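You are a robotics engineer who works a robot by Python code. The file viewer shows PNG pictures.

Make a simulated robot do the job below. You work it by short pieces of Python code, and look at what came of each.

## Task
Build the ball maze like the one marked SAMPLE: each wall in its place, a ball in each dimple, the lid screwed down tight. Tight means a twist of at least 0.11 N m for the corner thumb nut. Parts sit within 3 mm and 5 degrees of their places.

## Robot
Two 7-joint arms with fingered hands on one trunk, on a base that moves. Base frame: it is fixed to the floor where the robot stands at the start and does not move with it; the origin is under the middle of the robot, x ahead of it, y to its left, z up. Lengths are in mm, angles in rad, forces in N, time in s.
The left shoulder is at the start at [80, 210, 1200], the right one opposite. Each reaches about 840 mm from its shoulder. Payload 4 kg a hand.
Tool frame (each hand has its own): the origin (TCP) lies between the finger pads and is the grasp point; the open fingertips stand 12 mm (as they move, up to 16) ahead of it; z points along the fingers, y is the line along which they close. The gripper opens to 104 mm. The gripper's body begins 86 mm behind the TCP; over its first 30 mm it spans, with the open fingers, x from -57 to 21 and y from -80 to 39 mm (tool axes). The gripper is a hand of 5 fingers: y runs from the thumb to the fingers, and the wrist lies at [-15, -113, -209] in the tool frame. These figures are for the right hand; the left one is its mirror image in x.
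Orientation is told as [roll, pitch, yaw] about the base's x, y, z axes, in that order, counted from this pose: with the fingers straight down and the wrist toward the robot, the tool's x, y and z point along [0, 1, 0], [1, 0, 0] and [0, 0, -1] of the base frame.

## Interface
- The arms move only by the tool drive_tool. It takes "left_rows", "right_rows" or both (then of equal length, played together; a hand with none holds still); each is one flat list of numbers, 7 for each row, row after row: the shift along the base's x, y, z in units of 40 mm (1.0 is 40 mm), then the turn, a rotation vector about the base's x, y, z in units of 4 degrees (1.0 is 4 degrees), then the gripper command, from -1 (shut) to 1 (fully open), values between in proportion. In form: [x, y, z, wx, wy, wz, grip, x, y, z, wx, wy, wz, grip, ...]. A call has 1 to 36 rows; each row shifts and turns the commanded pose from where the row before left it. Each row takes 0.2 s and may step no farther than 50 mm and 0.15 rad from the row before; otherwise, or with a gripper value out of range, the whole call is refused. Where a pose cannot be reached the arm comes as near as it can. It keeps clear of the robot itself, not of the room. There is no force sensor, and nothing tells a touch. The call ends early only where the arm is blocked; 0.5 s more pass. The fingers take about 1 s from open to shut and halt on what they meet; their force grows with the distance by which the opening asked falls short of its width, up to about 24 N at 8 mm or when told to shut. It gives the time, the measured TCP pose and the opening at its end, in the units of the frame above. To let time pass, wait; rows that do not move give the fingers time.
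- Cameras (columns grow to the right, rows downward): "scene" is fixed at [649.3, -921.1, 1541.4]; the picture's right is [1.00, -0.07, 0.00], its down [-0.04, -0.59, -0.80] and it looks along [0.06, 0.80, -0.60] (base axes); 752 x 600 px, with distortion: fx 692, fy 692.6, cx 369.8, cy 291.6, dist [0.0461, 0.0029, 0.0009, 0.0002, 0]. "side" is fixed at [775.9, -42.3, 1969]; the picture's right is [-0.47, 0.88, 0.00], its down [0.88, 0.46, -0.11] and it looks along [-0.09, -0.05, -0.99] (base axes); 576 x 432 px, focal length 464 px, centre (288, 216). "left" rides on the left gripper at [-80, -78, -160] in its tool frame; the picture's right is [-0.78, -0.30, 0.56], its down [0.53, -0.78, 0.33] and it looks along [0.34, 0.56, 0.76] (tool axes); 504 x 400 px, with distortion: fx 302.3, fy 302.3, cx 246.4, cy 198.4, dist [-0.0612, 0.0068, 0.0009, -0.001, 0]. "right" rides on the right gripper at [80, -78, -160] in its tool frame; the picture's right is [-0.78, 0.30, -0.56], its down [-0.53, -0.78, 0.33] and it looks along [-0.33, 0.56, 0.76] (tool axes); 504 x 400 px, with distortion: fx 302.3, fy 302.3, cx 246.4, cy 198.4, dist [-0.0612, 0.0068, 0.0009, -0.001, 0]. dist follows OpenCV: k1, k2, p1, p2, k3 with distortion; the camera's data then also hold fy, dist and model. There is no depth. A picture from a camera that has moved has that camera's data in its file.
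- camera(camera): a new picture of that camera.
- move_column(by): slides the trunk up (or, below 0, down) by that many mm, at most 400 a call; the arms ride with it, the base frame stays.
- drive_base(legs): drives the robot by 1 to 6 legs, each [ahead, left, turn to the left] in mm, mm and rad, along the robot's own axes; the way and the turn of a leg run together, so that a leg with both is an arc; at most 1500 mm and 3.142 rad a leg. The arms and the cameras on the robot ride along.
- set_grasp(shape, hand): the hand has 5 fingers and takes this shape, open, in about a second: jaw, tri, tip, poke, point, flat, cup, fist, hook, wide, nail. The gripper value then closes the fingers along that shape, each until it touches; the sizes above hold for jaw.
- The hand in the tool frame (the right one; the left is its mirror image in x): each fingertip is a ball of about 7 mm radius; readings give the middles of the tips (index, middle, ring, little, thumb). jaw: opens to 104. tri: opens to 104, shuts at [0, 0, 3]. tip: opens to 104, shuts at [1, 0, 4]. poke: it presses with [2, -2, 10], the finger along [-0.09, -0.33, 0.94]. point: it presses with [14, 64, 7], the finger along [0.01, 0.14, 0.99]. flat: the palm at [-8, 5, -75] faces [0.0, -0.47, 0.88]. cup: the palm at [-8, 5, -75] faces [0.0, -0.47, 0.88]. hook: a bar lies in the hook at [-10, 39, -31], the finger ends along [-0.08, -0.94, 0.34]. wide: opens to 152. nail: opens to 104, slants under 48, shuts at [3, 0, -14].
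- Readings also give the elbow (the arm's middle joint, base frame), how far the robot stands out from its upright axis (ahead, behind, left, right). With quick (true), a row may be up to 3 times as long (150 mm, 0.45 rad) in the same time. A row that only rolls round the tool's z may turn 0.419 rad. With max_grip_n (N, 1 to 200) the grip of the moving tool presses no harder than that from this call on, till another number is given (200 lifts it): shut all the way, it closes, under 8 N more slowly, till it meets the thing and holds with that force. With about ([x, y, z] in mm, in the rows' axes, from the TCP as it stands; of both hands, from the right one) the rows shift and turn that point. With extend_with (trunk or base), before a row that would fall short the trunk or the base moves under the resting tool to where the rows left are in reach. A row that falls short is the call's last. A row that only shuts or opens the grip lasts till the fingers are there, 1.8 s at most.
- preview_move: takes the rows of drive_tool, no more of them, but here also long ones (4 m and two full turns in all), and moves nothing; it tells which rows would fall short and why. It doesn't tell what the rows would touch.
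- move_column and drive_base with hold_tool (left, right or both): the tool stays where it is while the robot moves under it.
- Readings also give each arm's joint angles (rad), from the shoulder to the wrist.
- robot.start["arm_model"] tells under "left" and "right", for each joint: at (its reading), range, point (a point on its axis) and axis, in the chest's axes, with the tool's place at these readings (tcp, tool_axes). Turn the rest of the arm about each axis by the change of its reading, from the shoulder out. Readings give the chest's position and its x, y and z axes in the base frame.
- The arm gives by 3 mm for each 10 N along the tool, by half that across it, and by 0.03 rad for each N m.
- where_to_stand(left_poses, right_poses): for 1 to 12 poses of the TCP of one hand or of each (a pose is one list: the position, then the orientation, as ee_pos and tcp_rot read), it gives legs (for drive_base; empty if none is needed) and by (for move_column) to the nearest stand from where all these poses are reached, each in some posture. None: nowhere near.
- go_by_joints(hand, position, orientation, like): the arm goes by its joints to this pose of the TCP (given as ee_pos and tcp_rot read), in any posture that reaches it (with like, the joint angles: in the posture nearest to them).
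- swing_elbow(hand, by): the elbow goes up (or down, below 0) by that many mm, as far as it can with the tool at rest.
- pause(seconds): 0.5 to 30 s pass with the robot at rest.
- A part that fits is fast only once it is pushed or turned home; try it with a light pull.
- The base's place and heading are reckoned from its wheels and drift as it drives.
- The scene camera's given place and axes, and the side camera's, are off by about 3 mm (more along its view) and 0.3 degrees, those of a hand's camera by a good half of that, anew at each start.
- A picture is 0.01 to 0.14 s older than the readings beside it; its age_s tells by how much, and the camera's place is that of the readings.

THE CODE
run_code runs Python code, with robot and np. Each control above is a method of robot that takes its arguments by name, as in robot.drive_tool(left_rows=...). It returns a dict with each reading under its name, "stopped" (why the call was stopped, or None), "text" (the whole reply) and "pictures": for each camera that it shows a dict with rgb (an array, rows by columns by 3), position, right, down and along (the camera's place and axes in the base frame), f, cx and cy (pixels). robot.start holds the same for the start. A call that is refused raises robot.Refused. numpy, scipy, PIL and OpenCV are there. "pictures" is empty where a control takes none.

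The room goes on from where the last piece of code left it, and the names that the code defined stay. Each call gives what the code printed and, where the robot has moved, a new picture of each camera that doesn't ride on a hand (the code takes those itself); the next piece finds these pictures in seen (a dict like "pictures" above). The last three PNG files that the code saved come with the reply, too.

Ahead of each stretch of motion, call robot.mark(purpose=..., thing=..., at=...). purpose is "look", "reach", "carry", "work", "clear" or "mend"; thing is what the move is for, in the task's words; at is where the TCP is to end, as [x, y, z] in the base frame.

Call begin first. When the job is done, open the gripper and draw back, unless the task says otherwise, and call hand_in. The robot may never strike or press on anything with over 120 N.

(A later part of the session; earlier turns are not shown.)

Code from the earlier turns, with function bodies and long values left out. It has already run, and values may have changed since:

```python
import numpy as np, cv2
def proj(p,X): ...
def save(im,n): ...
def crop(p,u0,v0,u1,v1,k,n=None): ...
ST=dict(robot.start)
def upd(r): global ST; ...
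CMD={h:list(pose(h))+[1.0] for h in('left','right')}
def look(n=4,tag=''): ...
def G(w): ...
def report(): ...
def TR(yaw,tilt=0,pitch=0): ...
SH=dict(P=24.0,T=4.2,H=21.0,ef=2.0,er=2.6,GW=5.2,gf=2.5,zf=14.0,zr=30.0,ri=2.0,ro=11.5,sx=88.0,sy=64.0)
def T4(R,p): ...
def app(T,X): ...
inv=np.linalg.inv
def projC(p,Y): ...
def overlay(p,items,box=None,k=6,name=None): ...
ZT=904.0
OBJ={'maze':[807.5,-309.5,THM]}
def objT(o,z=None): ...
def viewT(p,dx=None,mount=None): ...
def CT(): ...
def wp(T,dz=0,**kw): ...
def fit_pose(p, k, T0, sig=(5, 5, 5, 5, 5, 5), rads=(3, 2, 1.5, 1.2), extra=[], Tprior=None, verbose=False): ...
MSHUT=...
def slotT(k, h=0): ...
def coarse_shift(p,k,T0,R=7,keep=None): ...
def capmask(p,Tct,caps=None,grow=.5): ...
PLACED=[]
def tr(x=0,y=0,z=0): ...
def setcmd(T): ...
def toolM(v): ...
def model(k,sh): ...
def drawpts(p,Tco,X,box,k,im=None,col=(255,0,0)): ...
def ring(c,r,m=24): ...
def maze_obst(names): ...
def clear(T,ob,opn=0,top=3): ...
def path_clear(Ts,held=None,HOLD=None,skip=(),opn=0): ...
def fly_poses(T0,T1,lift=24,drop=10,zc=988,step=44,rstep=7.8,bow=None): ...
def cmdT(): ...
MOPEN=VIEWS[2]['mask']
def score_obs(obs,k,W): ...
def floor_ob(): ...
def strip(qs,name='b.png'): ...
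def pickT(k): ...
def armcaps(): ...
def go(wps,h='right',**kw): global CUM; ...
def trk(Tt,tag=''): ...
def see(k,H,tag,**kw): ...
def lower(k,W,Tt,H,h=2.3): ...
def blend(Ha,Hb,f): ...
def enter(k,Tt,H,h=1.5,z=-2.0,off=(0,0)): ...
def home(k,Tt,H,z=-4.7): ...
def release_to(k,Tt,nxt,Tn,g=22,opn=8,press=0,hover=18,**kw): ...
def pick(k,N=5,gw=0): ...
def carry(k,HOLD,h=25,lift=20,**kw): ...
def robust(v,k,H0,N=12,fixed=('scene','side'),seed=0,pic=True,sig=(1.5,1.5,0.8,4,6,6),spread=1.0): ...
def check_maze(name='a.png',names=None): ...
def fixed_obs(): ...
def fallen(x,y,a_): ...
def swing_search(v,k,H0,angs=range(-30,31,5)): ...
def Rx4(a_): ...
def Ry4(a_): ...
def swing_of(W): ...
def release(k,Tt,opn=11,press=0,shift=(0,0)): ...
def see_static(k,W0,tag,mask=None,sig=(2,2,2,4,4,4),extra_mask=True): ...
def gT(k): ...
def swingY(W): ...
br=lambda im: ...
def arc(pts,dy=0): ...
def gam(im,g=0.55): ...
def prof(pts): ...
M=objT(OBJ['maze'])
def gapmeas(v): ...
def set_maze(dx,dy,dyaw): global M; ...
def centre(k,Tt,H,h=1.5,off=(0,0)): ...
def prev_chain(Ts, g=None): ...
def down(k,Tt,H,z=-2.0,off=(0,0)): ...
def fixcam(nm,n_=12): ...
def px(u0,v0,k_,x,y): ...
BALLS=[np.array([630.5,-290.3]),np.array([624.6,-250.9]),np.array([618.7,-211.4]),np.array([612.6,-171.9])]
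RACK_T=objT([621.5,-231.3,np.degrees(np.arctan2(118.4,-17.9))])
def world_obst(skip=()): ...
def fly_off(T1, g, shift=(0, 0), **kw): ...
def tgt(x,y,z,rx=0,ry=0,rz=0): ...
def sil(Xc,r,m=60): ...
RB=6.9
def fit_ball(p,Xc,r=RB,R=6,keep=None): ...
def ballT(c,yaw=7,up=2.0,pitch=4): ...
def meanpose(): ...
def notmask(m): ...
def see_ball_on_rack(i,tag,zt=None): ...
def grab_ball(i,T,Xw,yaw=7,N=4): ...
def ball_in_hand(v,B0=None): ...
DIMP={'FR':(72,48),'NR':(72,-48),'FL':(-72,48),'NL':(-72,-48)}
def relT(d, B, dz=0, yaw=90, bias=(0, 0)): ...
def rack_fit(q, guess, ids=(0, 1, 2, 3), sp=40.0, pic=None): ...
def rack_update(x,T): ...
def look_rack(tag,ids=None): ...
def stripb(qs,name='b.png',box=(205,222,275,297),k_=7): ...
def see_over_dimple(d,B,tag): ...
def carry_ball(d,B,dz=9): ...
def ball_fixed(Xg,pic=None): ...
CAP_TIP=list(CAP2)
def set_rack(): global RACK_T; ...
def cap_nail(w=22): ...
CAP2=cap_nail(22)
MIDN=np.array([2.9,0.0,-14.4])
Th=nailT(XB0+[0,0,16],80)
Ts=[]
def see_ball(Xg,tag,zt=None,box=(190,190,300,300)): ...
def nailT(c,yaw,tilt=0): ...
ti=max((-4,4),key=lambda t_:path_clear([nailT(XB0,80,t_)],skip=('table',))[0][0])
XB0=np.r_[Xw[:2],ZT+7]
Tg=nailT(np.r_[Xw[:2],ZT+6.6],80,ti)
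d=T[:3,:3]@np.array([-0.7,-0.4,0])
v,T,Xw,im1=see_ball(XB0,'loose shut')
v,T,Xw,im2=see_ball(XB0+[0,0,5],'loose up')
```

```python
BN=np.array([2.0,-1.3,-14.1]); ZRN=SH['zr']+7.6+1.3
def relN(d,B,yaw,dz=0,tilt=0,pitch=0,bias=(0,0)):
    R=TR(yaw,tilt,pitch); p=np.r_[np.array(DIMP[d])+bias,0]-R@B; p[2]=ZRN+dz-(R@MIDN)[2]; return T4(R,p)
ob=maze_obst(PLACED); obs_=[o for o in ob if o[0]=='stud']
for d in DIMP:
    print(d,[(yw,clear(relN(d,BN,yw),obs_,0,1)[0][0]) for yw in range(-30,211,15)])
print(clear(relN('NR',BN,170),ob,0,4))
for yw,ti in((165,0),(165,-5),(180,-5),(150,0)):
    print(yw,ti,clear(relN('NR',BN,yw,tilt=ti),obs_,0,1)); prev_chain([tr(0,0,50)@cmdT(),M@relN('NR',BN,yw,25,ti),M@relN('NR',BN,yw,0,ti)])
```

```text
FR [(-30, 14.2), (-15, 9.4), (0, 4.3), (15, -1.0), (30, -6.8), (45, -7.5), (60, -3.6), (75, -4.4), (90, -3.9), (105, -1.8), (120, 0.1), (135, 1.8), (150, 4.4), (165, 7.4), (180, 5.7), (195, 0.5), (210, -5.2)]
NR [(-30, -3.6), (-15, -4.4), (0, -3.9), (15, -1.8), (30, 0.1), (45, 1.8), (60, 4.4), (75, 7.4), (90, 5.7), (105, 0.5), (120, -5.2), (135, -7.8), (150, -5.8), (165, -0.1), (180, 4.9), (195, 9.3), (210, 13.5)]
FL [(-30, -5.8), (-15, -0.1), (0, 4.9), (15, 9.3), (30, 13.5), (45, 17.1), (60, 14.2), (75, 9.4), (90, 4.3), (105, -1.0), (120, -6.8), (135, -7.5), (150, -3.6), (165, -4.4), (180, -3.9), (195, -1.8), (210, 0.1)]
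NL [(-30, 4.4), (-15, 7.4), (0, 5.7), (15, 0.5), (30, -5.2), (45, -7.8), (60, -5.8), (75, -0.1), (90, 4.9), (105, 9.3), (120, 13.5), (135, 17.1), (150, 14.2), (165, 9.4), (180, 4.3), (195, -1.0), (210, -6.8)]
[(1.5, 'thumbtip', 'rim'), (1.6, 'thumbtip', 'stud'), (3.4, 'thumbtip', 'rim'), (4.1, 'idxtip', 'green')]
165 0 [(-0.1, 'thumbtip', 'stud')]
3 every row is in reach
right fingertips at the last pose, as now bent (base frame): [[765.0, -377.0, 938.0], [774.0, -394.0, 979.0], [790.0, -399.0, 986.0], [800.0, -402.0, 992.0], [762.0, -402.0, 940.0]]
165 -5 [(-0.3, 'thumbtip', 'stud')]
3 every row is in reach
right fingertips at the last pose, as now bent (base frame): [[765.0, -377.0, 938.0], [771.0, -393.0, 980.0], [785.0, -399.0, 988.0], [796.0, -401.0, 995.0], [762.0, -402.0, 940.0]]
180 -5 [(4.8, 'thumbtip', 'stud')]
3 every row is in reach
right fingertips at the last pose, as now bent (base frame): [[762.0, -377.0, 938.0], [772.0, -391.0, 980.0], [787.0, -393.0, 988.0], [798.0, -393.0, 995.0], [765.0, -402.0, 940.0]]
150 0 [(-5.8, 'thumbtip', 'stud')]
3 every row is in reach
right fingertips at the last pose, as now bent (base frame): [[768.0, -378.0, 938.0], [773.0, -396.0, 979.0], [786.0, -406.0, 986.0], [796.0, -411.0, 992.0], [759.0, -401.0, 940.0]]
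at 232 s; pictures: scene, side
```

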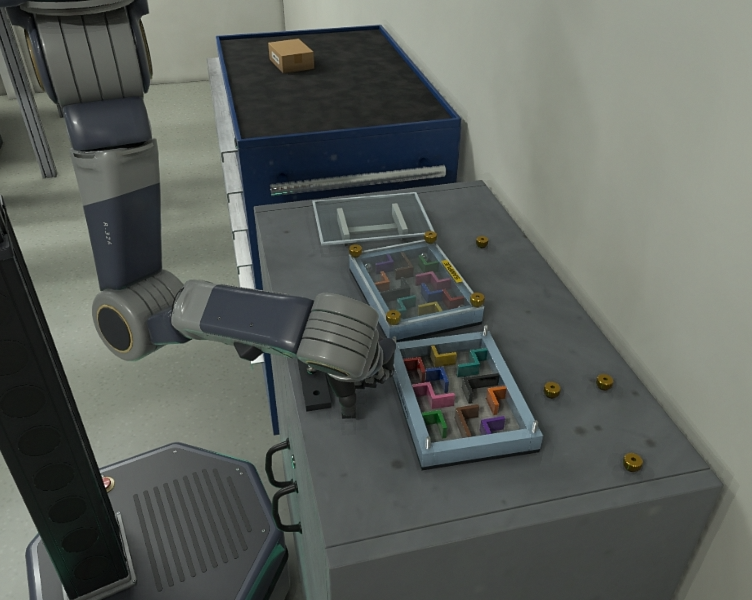

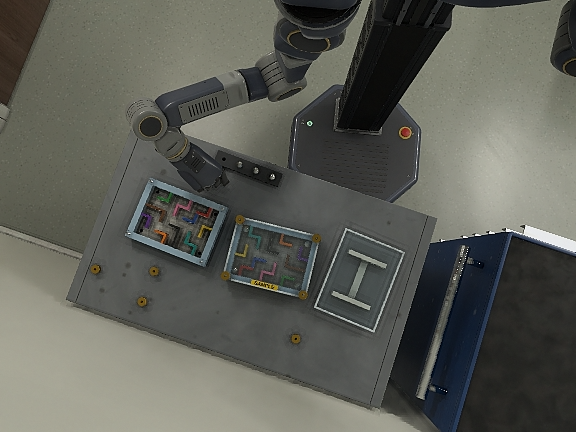

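```python
def hand_mask(v,grow=5):
    m=capmask(v,inv(CT())); return cv2.dilate(m.astype(np.uint8),np.ones((2*grow+1,2*grow+1),np.uint8))>0
def ball_in_nail(v,B0):
    mid=v['tips'][[0,4]].mean(0); tu=projC(v,app(inv(CT()),v['tips'][[0,4]]))
    X=fit_ball(v,app(inv(CT()),B0),R=3,keep=lambda u,c:((np.linalg.norm(u-tu[1],axis=1)>14)&(np.linalg.norm(u-tu[0],axis=1)>11))*1.0+1e-6)
    C=CT()[:3,3]; d=app(CT(),X)-C; d/=np.linalg.norm(d)
    Bx=np.array([B0[0],(B0[1]+mid[1])/2,B0[2]]); w=np.array([1/1.0,1/.7,1/1.0])**2; t=((Bx-C)*d*w).sum()/(d*d*w).sum(); B=C+t*d
    print(' ball in hand',B.round(2),'tips mid',mid.round(1),'gap',round(np.linalg.norm(v['tips'][0]-v['tips'][4])-14.4,1)); return B
def reg_any(v):
    v['placed']=list(PLACED); v['dx']=np.zeros(6); v['mask']=MSHUT|MOPEN|hand_mask(v); T0=inv(viewT(v))@objT(OBJ['maze'])
    v['Tm']=fit_pose(v,'maze',coarse_shift(v,'maze',T0),sig=(5,5,3,.3,.3,1),Tprior=T0,verbose=True); return toolM(v)
def see_over_dimple(d,B,tag):
    v=look(6,d+' '+tag); Tt=reg_any(v)
    B1=ball_in_nail(v,B); c=app(Tt,B1); print(' ball - dimple',(c-np.r_[DIMP[d],SH['zf']+5.6]).round(2),'tips mid over rim',round(app(Tt,MIDN)[2]-SH['zr'],1),clear(Tt,maze_obst(PLACED),0,2))
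    box=(175,175,305,305); im=overlay(v,[(v['Tm'],model('maze',SH))],box,5); im=drawpts(v,v['Tm'],ring(np.r_[DIMP[d],SH['zf']],4.1),box,5,im,col=(255,255,0)); im=drawpts(v,np.eye(4),sil(app(inv(CT()),B1),RB,30),box,5,im)
    s=fixcam('scene',6); uu=proj(s,app(M,c)).round().astype(int); b2=(uu[0]-25,uu[1]-25,uu[0]+25,uu[1]+25)
    im2=drawpts(s,np.eye(4),sil(app(inv(viewT(dict(s,dx=np.zeros(6))))@M,c),RB,24),b2,13)
    save(gam(np.hstack([im,im2]),.7),'b.png'); return Tt,B1
def carry_ball(d,B,yaw,tilt=0,dz=8):
    robot.mark(purpose='carry',thing='ball',at=[float(z) for z in (M@relN(d,B,yaw,0,tilt))[:3,3]])
    T1=M@relN(d,B,yaw,dz,tilt); Ts=fly_poses(cmdT(),T1,lift=16,drop=10,zc=956,step=34)
    cl=path_clear(Ts[2:],skip=('rack',)); print(len(Ts),cl)
    if cl[0][0]<2.5: raise RuntimeError('close')
    go([wp(T_,step=50,rstep=8.55) for T_ in Ts]); report()
    return see_over_dimple(d,B,'hover')
B=BN.copy(); setcmd(T)
Tt,B=carry_ball('FR',B,165,-4)
```

```text
11 [(9.5, 8, 'thumbtip', 'rim'), (10.2, 8, 'thumbtip', 'stud'), (14.7, 8, 'idxtip', 'purple'), (17.2, 8, 'idxtip', 'orange')]
t 235.1 tcp [ 863.8 -377.7  933.4] [-3.95 -0.23 81.02] | cam [ 863.7 -376.5  933.4] [-4.09 -0.33 81.16] | cmd [ 862.6 -376.8  932.8] [-4.    0.   81.38] 
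  w 9.7 tips [4.3, 11.0, -14.1] [2.0, -13.9, -15.1] elbow [563.5, -372.6, 1129.3] q [1.22, 0.981, -0.665, 0.689, 1.182, -1.674, -1.847] chest z 1310.8
Traceback (most recent call last):
  File "code147", line 13, in see_over_dimple
    v=look(6,d+' '+tag); Tt=reg_any(v)
                            ~~~~~~~^^^
  File "code147", line 10, in reg_any
    v['placed']=list(PLACED); v['dx']=np.zeros(6); v['mask']=MSHUT|MOPEN|hand_mask(v); T0=inv(viewT(v))@objT(OBJ['maze'])
                                                                         ~~~~~~~~~^^^
  File "code147", line 2, in hand_mask
    m=capmask(v,inv(CT())); return cv2.dilate(m.astype(np.uint8),np.ones((2*grow+1,2*grow+1),np.uint8))>0
  File "code23", line 32, in capmask
    Y=app(Tct,np.array(a_)*(1-s)+np.array(b_)*s); u=projC(p,Y); cv2.circle(m,tuple((u*8).round().astype(int)),int((r+grow)*p['f']/Y[2]*8+8),1,-1,8,3)
                                                                ~~~~~~~~~~^^^^^^^^^^^^^^^^^^^^^^^^^^^^^^^^^^^^^^^^^^^^^^^^^^^^^^^^^^^^^^^^^^^^^^^^^^^
cv2.error: OpenCV(4.12.0) :-1: error: (-5:Bad argument) in function 'circle'
> Overload resolution failed:
>  - Can't parse 'center'. Sequence item with index 0 has a wrong type
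>  - Can't parse 'center'. Sequence item with index 0 has a wrong type
at 235 s; pictures: scene, side
```

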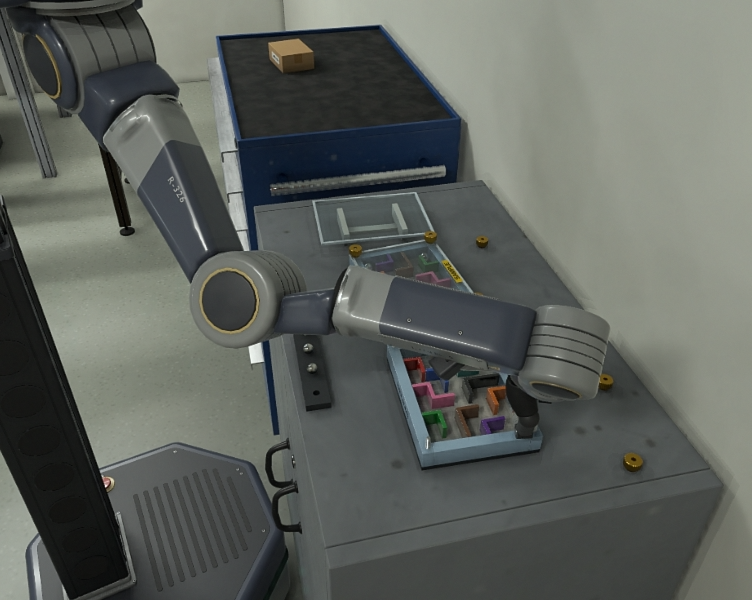

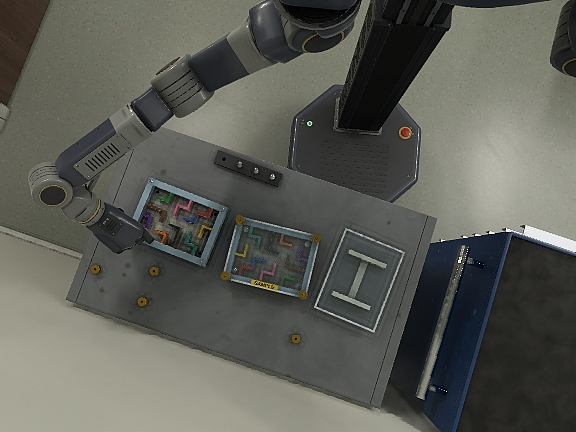

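```python
def hand_mask(v,grow=3.0,caps=None):
    m=np.zeros(MSHUT.shape,np.uint8); Tc=inv(CT())
    for a_,b_,r_ in (CAP2[:15] if caps is None else caps):
        for X in np.linspace(a_,b_,10):
            Y=app(Tc,X)
            if Y[2]<40: continue
            u=projC(v,Y); cv2.circle(m,(int(u[0]),int(u[1])),int((r_+grow)*302/Y[2]+1),1,-1)
    u=projC(v,app(Tc,MIDN)); cv2.circle(m,(int(u[0]),int(u[1])),22,1,-1)
    return m>0
Tt,B=see_over_dimple('FR',B,'hover')
```

```text
fit maze n 804 mad 0.08 sd [0.08 0.03 0.12 0.07 0.06 0.02]
 ball in hand [  2.63  -2.11 -12.98] tips mid [  3.2  -1.5 -14.6] gap 10.6
 ball - dimple [-0.3   0.09 28.02] tips mid over rim 17.3 [(9.4, 'thumbtip', 'stud'), (9.8, 'thumbtip', 'rim')]
at 235 s; pictures: b.png
```

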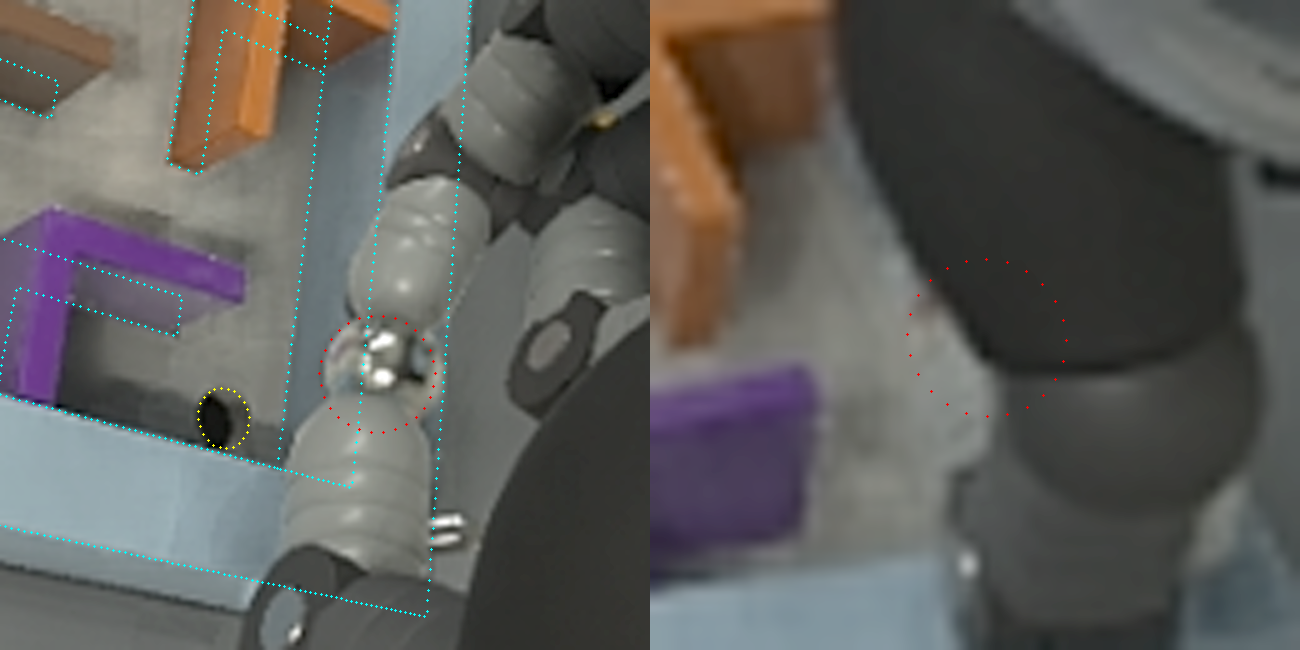

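```python
def lower_ball(d,Tt,B,h=8.9):
    setcmd(M@Tt); c=app(Tt,B); bias=-0.25*np.sign(DIMP[d]); dv=np.r_[np.array(DIMP[d])+bias-c[:2],SH['zr']+h-app(Tt,MIDN)[2]]
    go([wp(M@tr(*dv)@Tt,step=4.5)]); report()
    return see_over_dimple(d,B,'low')
def ball_check(d,v=None):
    c=np.r_[DIMP[d],SH['zf']+5.6]; v=look(6,d+' dropped'); Tt=reg_any(v); box=(175,175,305,305)
    im=drawpts(v,np.eye(4),sil(app(v['Tm'],c),RB,30),box,5)
    s=fixcam('side',6); s0=dict(s,dx=np.zeros(6)); im2=crop(s0,120,172,232,272,6.5).copy()
    for dd in DIMP: im2=drawpts(s0,np.eye(4),sil(app(inv(viewT(s0))@M,np.r_[DIMP[dd],SH['zf']+5.6]),RB,20),(120,172,232,272),6.5,im2)
    save(gam(np.hstack([im,im2]),.7),'a.png'); return Tt
def let_ball(d):
    robot.mark(purpose='clear',thing='ball',at=[float(z) for z in cmdT()[:3,3]+[0,0,20]])
    go([dict(g=G(21))]); report(); return ball_check(d)
def ok_over(d,Tt,B,tol=1.1): return np.linalg.norm(app(Tt,B)[:2]-DIMP[d])<tol and app(Tt,MIDN)[2]-SH['zr']<10.8
Tt,B=lower_ball('FR',Tt,B)
if ok_over('FR',Tt,B): Tt=let_ball('FR')
```

```text
t 236.1 tcp [ 862.4 -377.1  925.1] [-3.95 -0.23 81.02] | cam [ 863.6 -376.2  925.1] [-4.12 -0.2  81.19] | cmd [ 863.  -375.9  924.8] [-4.02 -0.24 81.14] 
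  w 9.7 tips [4.3, 11.0, -14.1] [2.0, -13.9, -15.1] elbow [569.6, -371.5, 1129.9] q [1.215, 0.976, -0.665, 0.668, 1.178, -1.658, -1.864] chest z 1310.8
 fit maze n 770 mad 0.08 sd [0.08 0.03 0.12 0.07 0.06 0.02]
 ball in hand [  2.02  -1.21 -13.93] tips mid [  3.2  -1.5 -14.6] gap 10.6
 ball - dimple [-0.93  0.94 21.11] tips mid over rim 9.4 [(2.0, 'thumbtip', 'rim'), (2.7, 'idxtip', 'rim')]
at 236 s; pictures: scene, side, b.png
```

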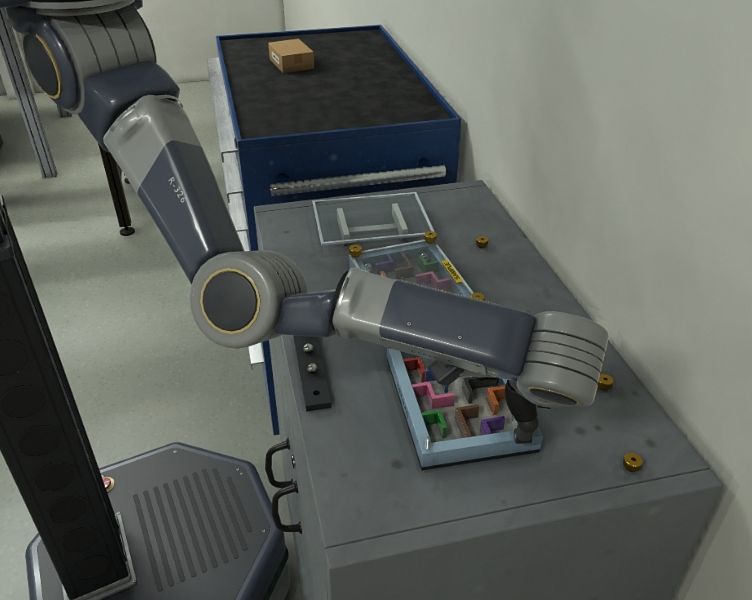

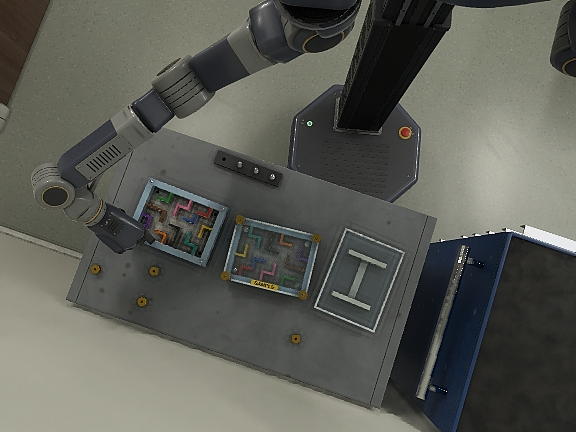

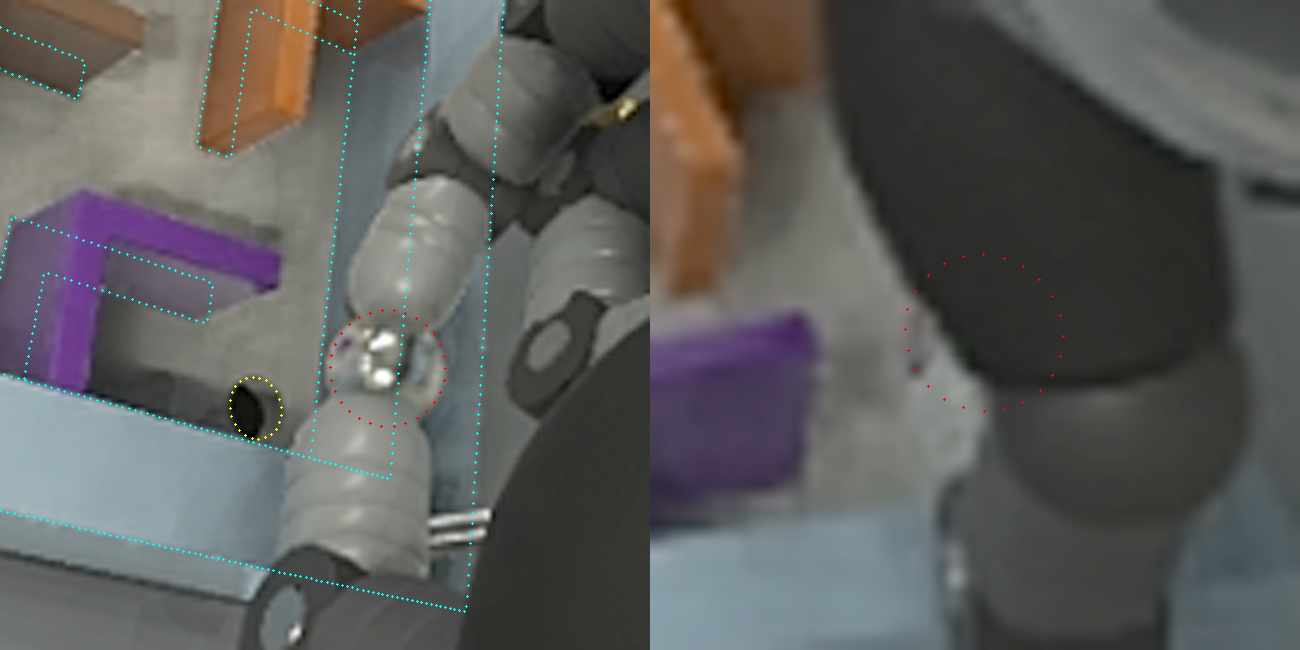

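```python
setcmd(M@Tt); go([wp(M@tr(0.8,-0.7,-0.5)@Tt)])
Tt=let_ball('FR')
```

```text
t 238.0 tcp [ 862.2 -378.1  926.6] [-3.95 -0.23 81.02] | cam [ 862.9 -376.6  924.1] [-4.07 -0.28 81.18] | cmd [ 862.9 -376.8  924.8] [-4.11 -0.13 81.1 ] 
  w 21.1 tips [1.6, 18.4, -13.3] [2.7, -18.6, -15.2] elbow [568.4, -370.9, 1126.7] q [1.218, 0.974, -0.665, 0.675, 1.176, -1.662, -1.862] chest z 1310.8
 fit maze n 774 mad 0.1 sd [0.08 0.03 0.12 0.07 0.06 0.02]
at 239 s; pictures: scene, side, a.png
```

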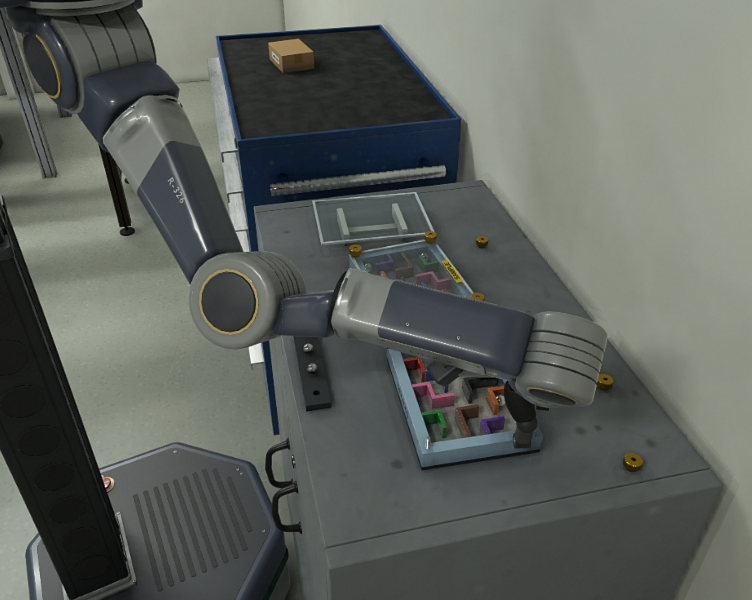

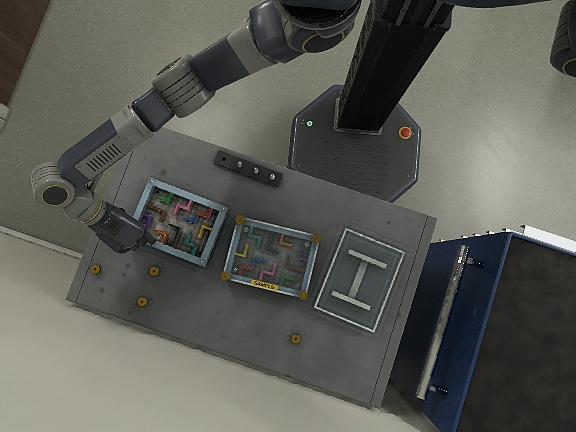

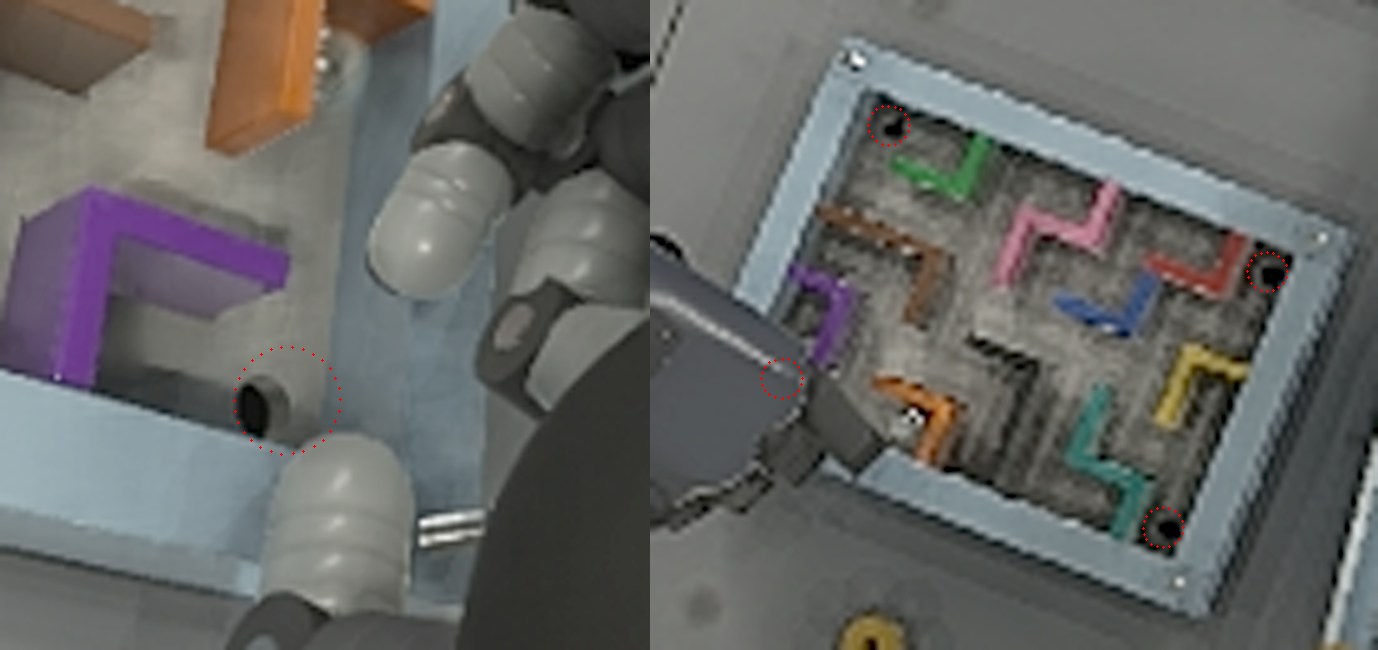

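```python
v=look(8,'pocket'); Tt=reg_any(v)
s1=fixcam('scene',16); s0=dict(s1,dx=np.zeros(6)); sd=fixcam('side',16); sd0=dict(sd,dx=np.zeros(6))
def draw_guess(c,name='a.png'):
    c=np.r_[c,SH['zf']+RB]; ims=[]
    for p_,Tc,hw,kk in((v,v['Tm'],30,10),(s0,inv(viewT(s0))@M,15,20),(sd0,inv(viewT(sd0))@M,10,30)):
        u=projC(p_,app(Tc,c)).round().astype(int); box=(u[0]-hw,u[1]-hw,u[0]+hw,u[1]+hw)
        im=overlay(p_,[(Tc@slotT('orange',-4.2),model('orange^',SH))],box,kk); ims.append(drawpts(p_,np.eye(4),sil(app(Tc,c),RB,30),box,kk,im))
    save(gam(np.hstack(ims),.7),name)
draw_guess((23,47))
```

```text
fit maze n 774 mad 0.1 sd [0.08 0.03 0.12 0.07 0.06 0.02]
at 239 s; pictures: a.png
```

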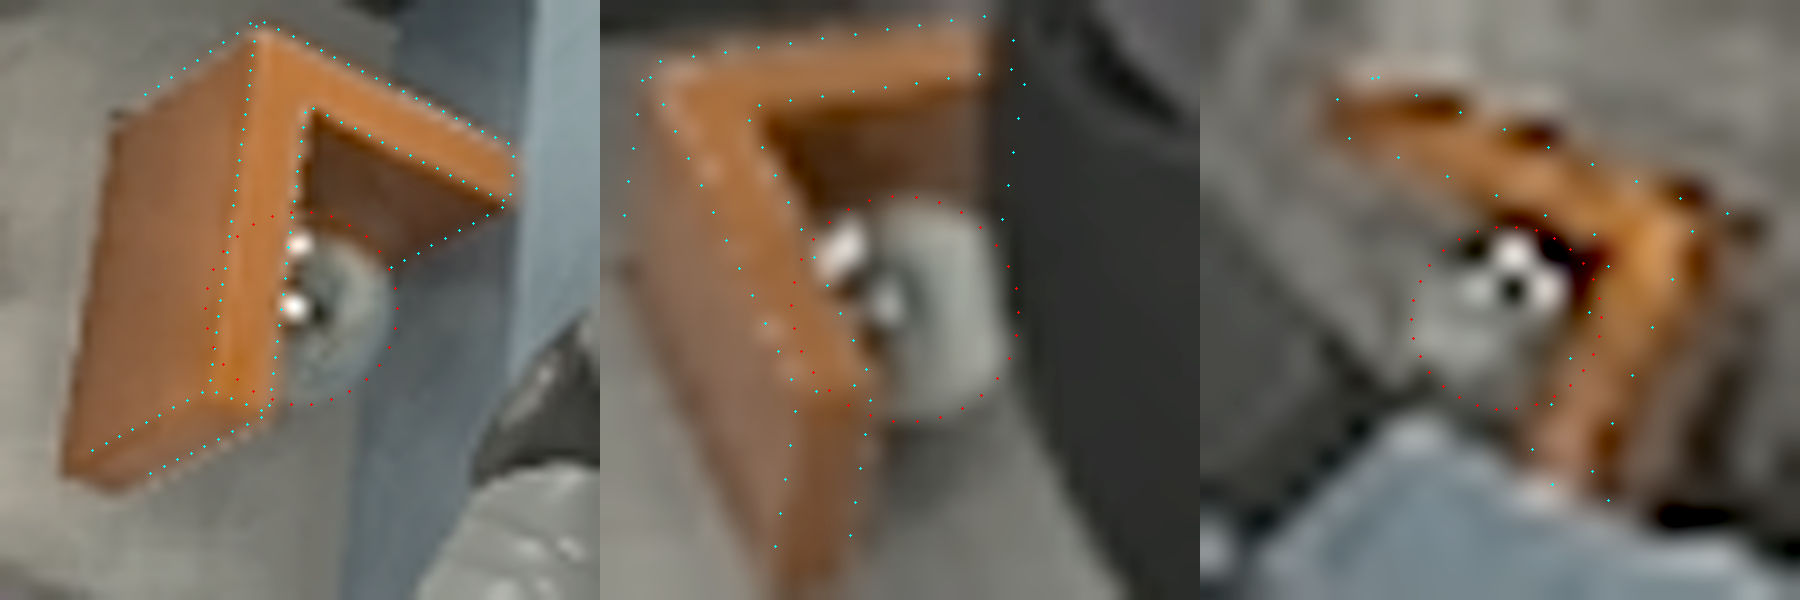

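```python
setcmd(M@Tt)
robot.mark(purpose='mend',thing='ball',at=[float(z) for z in app(M,[22,47,36])])
FD=np.array([-0.09,-0.33,0.94]); FD/=np.linalg.norm(FD); PK=np.array([2,-2,10.])-7*FD
for pi_ in (-12,12): print(pi_,(TR(175,0,pi_)@FD).round(2))
pi_=max((-12,12),key=lambda p_:-(TR(175,0,p_)@FD)[2]); 
for ti in(-5,5): print(ti,(TR(175,ti,pi_)@FD).round(2))
Rp=TR(172,-2,pi_); print((Rp@FD).round(2))
Th=T4(Rp,np.array([22,47,62.])-Rp@PK)
prev_chain([M@Th,M@tr(0,0,-40)@Th,M@tr(36,0,-40)@Th])
go([wp(M@tr(0,0,14)@Tt),wp(M@blend(tr(0,0,34)@Tt,Th,.5),rstep=8.5),wp(M@Th,rstep=8.5)]); report()
upd(robot.set_grasp(shape='poke',hand='right')); report(); print(ST['right_fingertips'])
CMD['right'][2]=1.0
v=look(6,'poke'); save(gam(cv2.resize(v['rgb'],None,fx=2,fy=2,interpolation=cv2.INTER_CUBIC),.7),'b.png')
```

```text
-12 [ 0.13  0.08 -0.99]
12 [ 0.52  0.04 -0.85]
-5 [ 0.14  0.16 -0.98]
5 [ 0.13 -0.   -0.99]
[ 0.14  0.1  -0.98]
3 every row is in reach
right fingertips at the last pose, as now bent (base frame): [[858.0, -351.0, 941.0], [867.0, -380.0, 971.0], [882.0, -385.0, 978.0], [893.0, -388.0, 985.0], [856.0, -387.0, 936.0]]
t 239.7 tcp [ 854.7 -330.3  965.3] [ -2.18 -11.8   88.46] | cam [ 853.4 -330.4  966.2] [ -2.15 -11.95  88.6 ] | cmd [ 855.4 -329.2  966. ] [ -2.   -12.    88.38] 
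  w 21.1 tips [1.6, 18.4, -13.3] [2.7, -18.6, -15.2] elbow [579.5, -370.9, 1136.9] q [1.176, 1.007, -0.628, 0.646, 1.337, -1.834, -1.881] chest z 1310.3
t 241.3 tcp [ 854.8 -330.5  965.1] [ -2.18 -11.75  88.41] | cam [ 853.6 -330.6  965.9] [ -2.12 -11.94  88.54] | cmd [ 855.4 -329.2  966. ] [ -2.   -12.    88.38] 
  w 0.2 tips [2.0, 6.4, 5.2] [9.7, -0.1, -39.5] elbow [579.5, -370.9, 1136.9] q [1.176, 1.007, -0.628, 0.644, 1.335, -1.833, -1.881] chest z 1310.3
[[2.0, 6.4, 5.2], [-8.8, -4.4, -44.7], [-25.1, -6.9, -49.0], [-37.6, -9.4, -55.6], [9.7, -0.1, -39.5]]
at 241 s; pictures: scene, side, b.png
```

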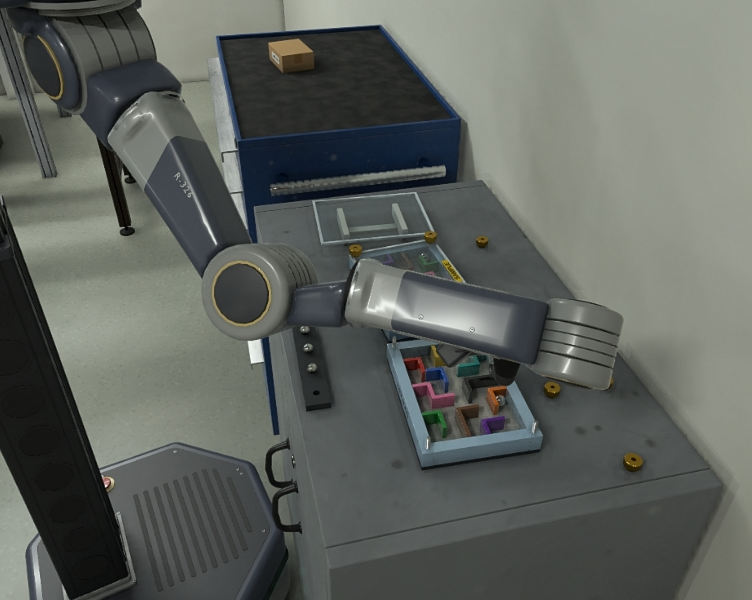

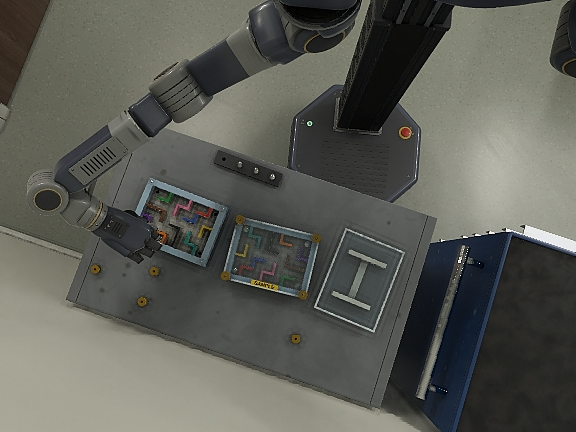

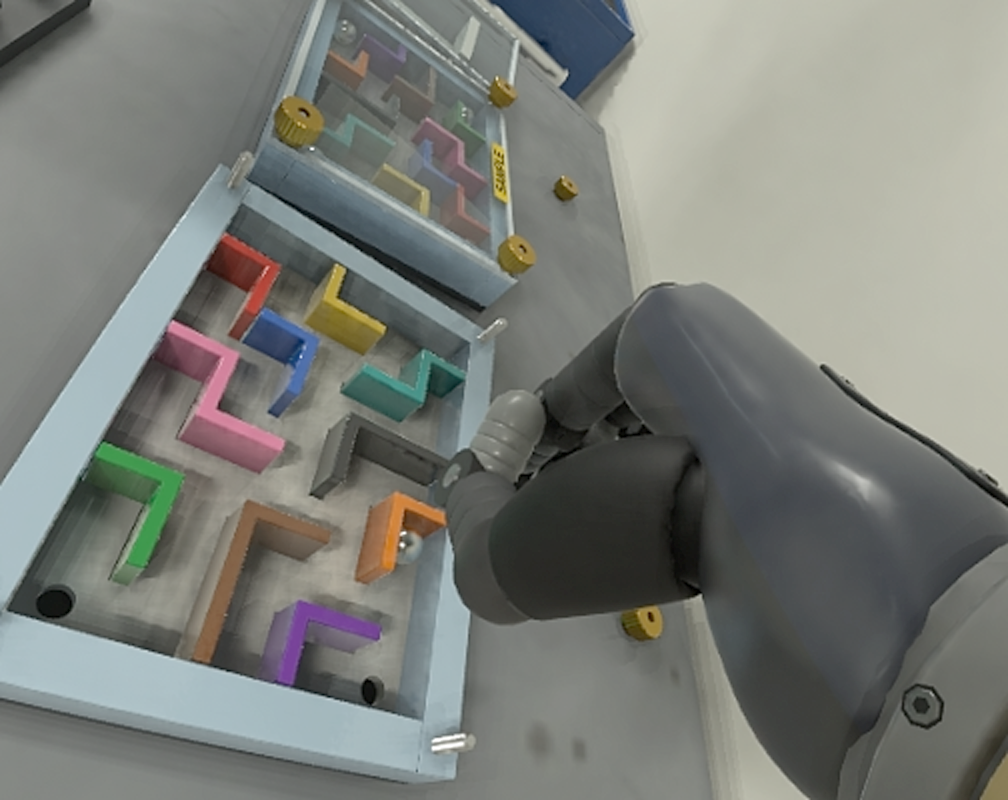

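```python
MPOKE=np.zeros(MSHUT.shape,np.uint8); cv2.fillPoly(MPOKE,[np.array([[212,240],[235,205],[255,188],[275,188],[318,138],[360,135],[504,225],[504,400],[380,400],[345,305],[250,318],[222,300]])],1); MPOKE=MPOKE>0
def reg_mask(v,mask):
    v['placed']=list(PLACED); v['dx']=np.zeros(6); v['mask']=mask; T0=inv(viewT(v))@objT(OBJ['maze'])
    v['Tm']=fit_pose(v,'maze',coarse_shift(v,'maze',T0),sig=(5,5,3,.3,.3,1),Tprior=T0,verbose=True); return toolM(v)
Tt=reg_mask(v,MPOKE|MSHUT); PK=np.array(ST['right_fingertips'][0]); print(app(Tt,PK).round(1))
def tip_to(Tt,pts,PK):
    setcmd(M@Tt); c=app(Tt,PK); return [wp(M@tr(*(np.array(p_[:3])-c))@Tt,step=p_[3]) for p_ in pts]
go(tip_to(Tt,[(21.3,47,42,10)],PK)); report(); print(ST['right_fingertips'])
def poke_view(tag,ball=None):
    v=look(6,tag); Tt=reg_mask(v,MPOKE|MSHUT); print(' tip',app(Tt,v['tips'][0]).round(1),v['tips'][0]); box=(150,195,280,375)
    im=drawpts(v,np.eye(4),sil(app(inv(CT()),v['tips'][0]),7.2,30),box,5,col=(0,255,255))
    if ball is not None: im=drawpts(v,np.eye(4),sil(app(v['Tm'],np.r_[ball,SH['zf']+RB]),RB,30),box,5,im)
    s=fixcam('scene',6); s0=dict(s,dx=np.zeros(6)); b2=(470,365,545,440); Tc=inv(viewT(s0))@M
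    im2=drawpts(s0,np.eye(4),sil(app(Tc@Tt,v['tips'][0]),7.2,24),b2,12,col=(0,255,255))
    if ball is not None: im2=drawpts(s0,np.eye(4),sil(app(Tc,np.r_[ball,SH['zf']+RB]),RB,24),b2,12,im2)
    save(gam(np.hstack([im,im2]),.7),'b.png'); return v,Tt
v,Tt=poke_view('poke hover',(23.5,46.5))
```

```text
fit maze n 827 mad 0.1 sd [0.05 0.03 0.08 0.08 0.04 0.02]
[16.7 47.7 61.1]
t 242.2 tcp [ 855.  -335.5  944.8] [ -2.18 -11.75  88.52] | cam [ 854.  -334.3  946.4] [ -2.19 -12.    88.51] | cmd [ 854.4 -334.8  946.5] [ -2.18 -11.83  88.4 ] 
  w 0.2 tips [2.7, -1.1, 3.2] [6.2, -3.0, -40.7] elbow [584.3, -364.8, 1133.0] q [1.162, 1.009, -0.63, 0.571, 1.323, -1.805, -1.944] chest z 1310.3
[[2.7, -1.1, 3.2], [-9.0, -4.2, -46.7], [-24.2, -6.5, -55.2], [-37.0, -7.9, -60.2], [6.2, -3.0, -40.7]]
 fit maze n 813 mad 0.1 sd [0.05 0.03 0.08 0.07 0.04 0.02]
 tip [28.3 45.6 42.1] [ 2.7 -1.1  3.2]
at 242 s; pictures: scene, side, b.png
```

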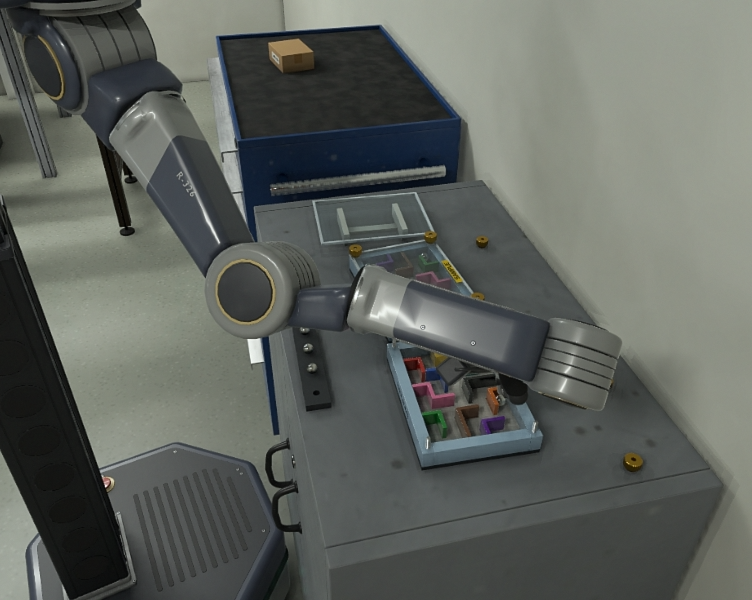

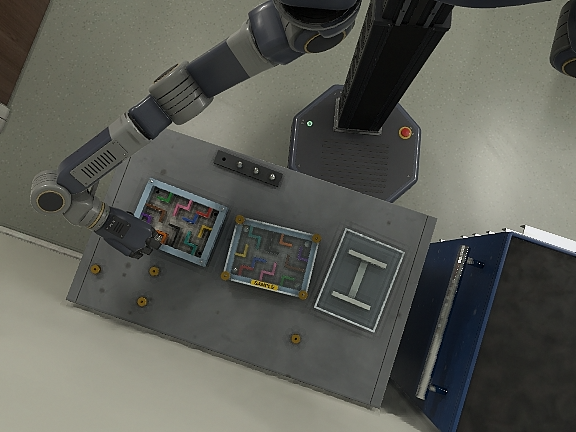

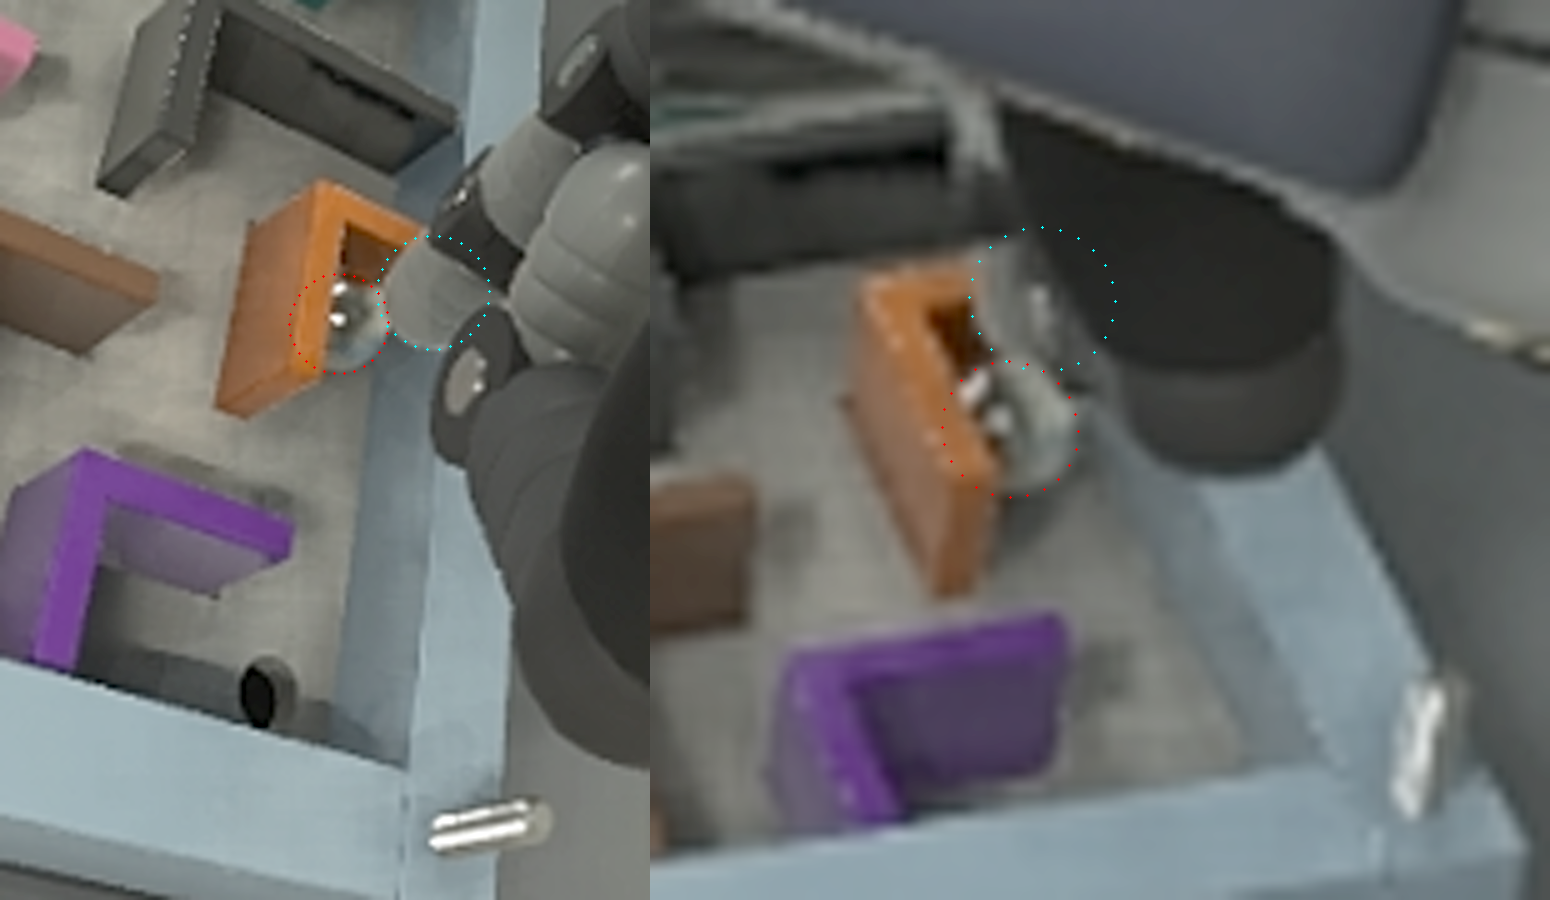

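```python
PK=np.array([2.5,-1.3,3.3])
go(tip_to(Tt,[(22.2,47.2,35,8)],PK)); report()
v,Tt=poke_view('poke near',(23.5,46.5)); print(app(Tt,PK).round(1))
```

```text
t 243.0 tcp [ 857.2 -328.1  939.5] [ -2.18 -11.75  88.52] | cam [ 856.3 -327.5  939.1] [ -2.16 -11.97  88.51] | cmd [ 855.5 -327.8  939.2] [ -2.07 -11.84  88.39] 
  w 0.2 tips [2.7, -1.1, 3.2] [6.2, -3.0, -40.7] elbow [581.6, -362.3, 1132.2] q [1.15, 0.995, -0.63, 0.569, 1.318, -1.789, -1.946] chest z 1310.3
 fit maze n 838 mad 0.12 sd [0.05 0.03 0.07 0.06 0.04 0.02]
 tip [22.3 47.9 35.5] [ 2.7 -1.1  3.2]
[22.5 48.1 35.4]
at 243 s; pictures: scene, side, b.png
```

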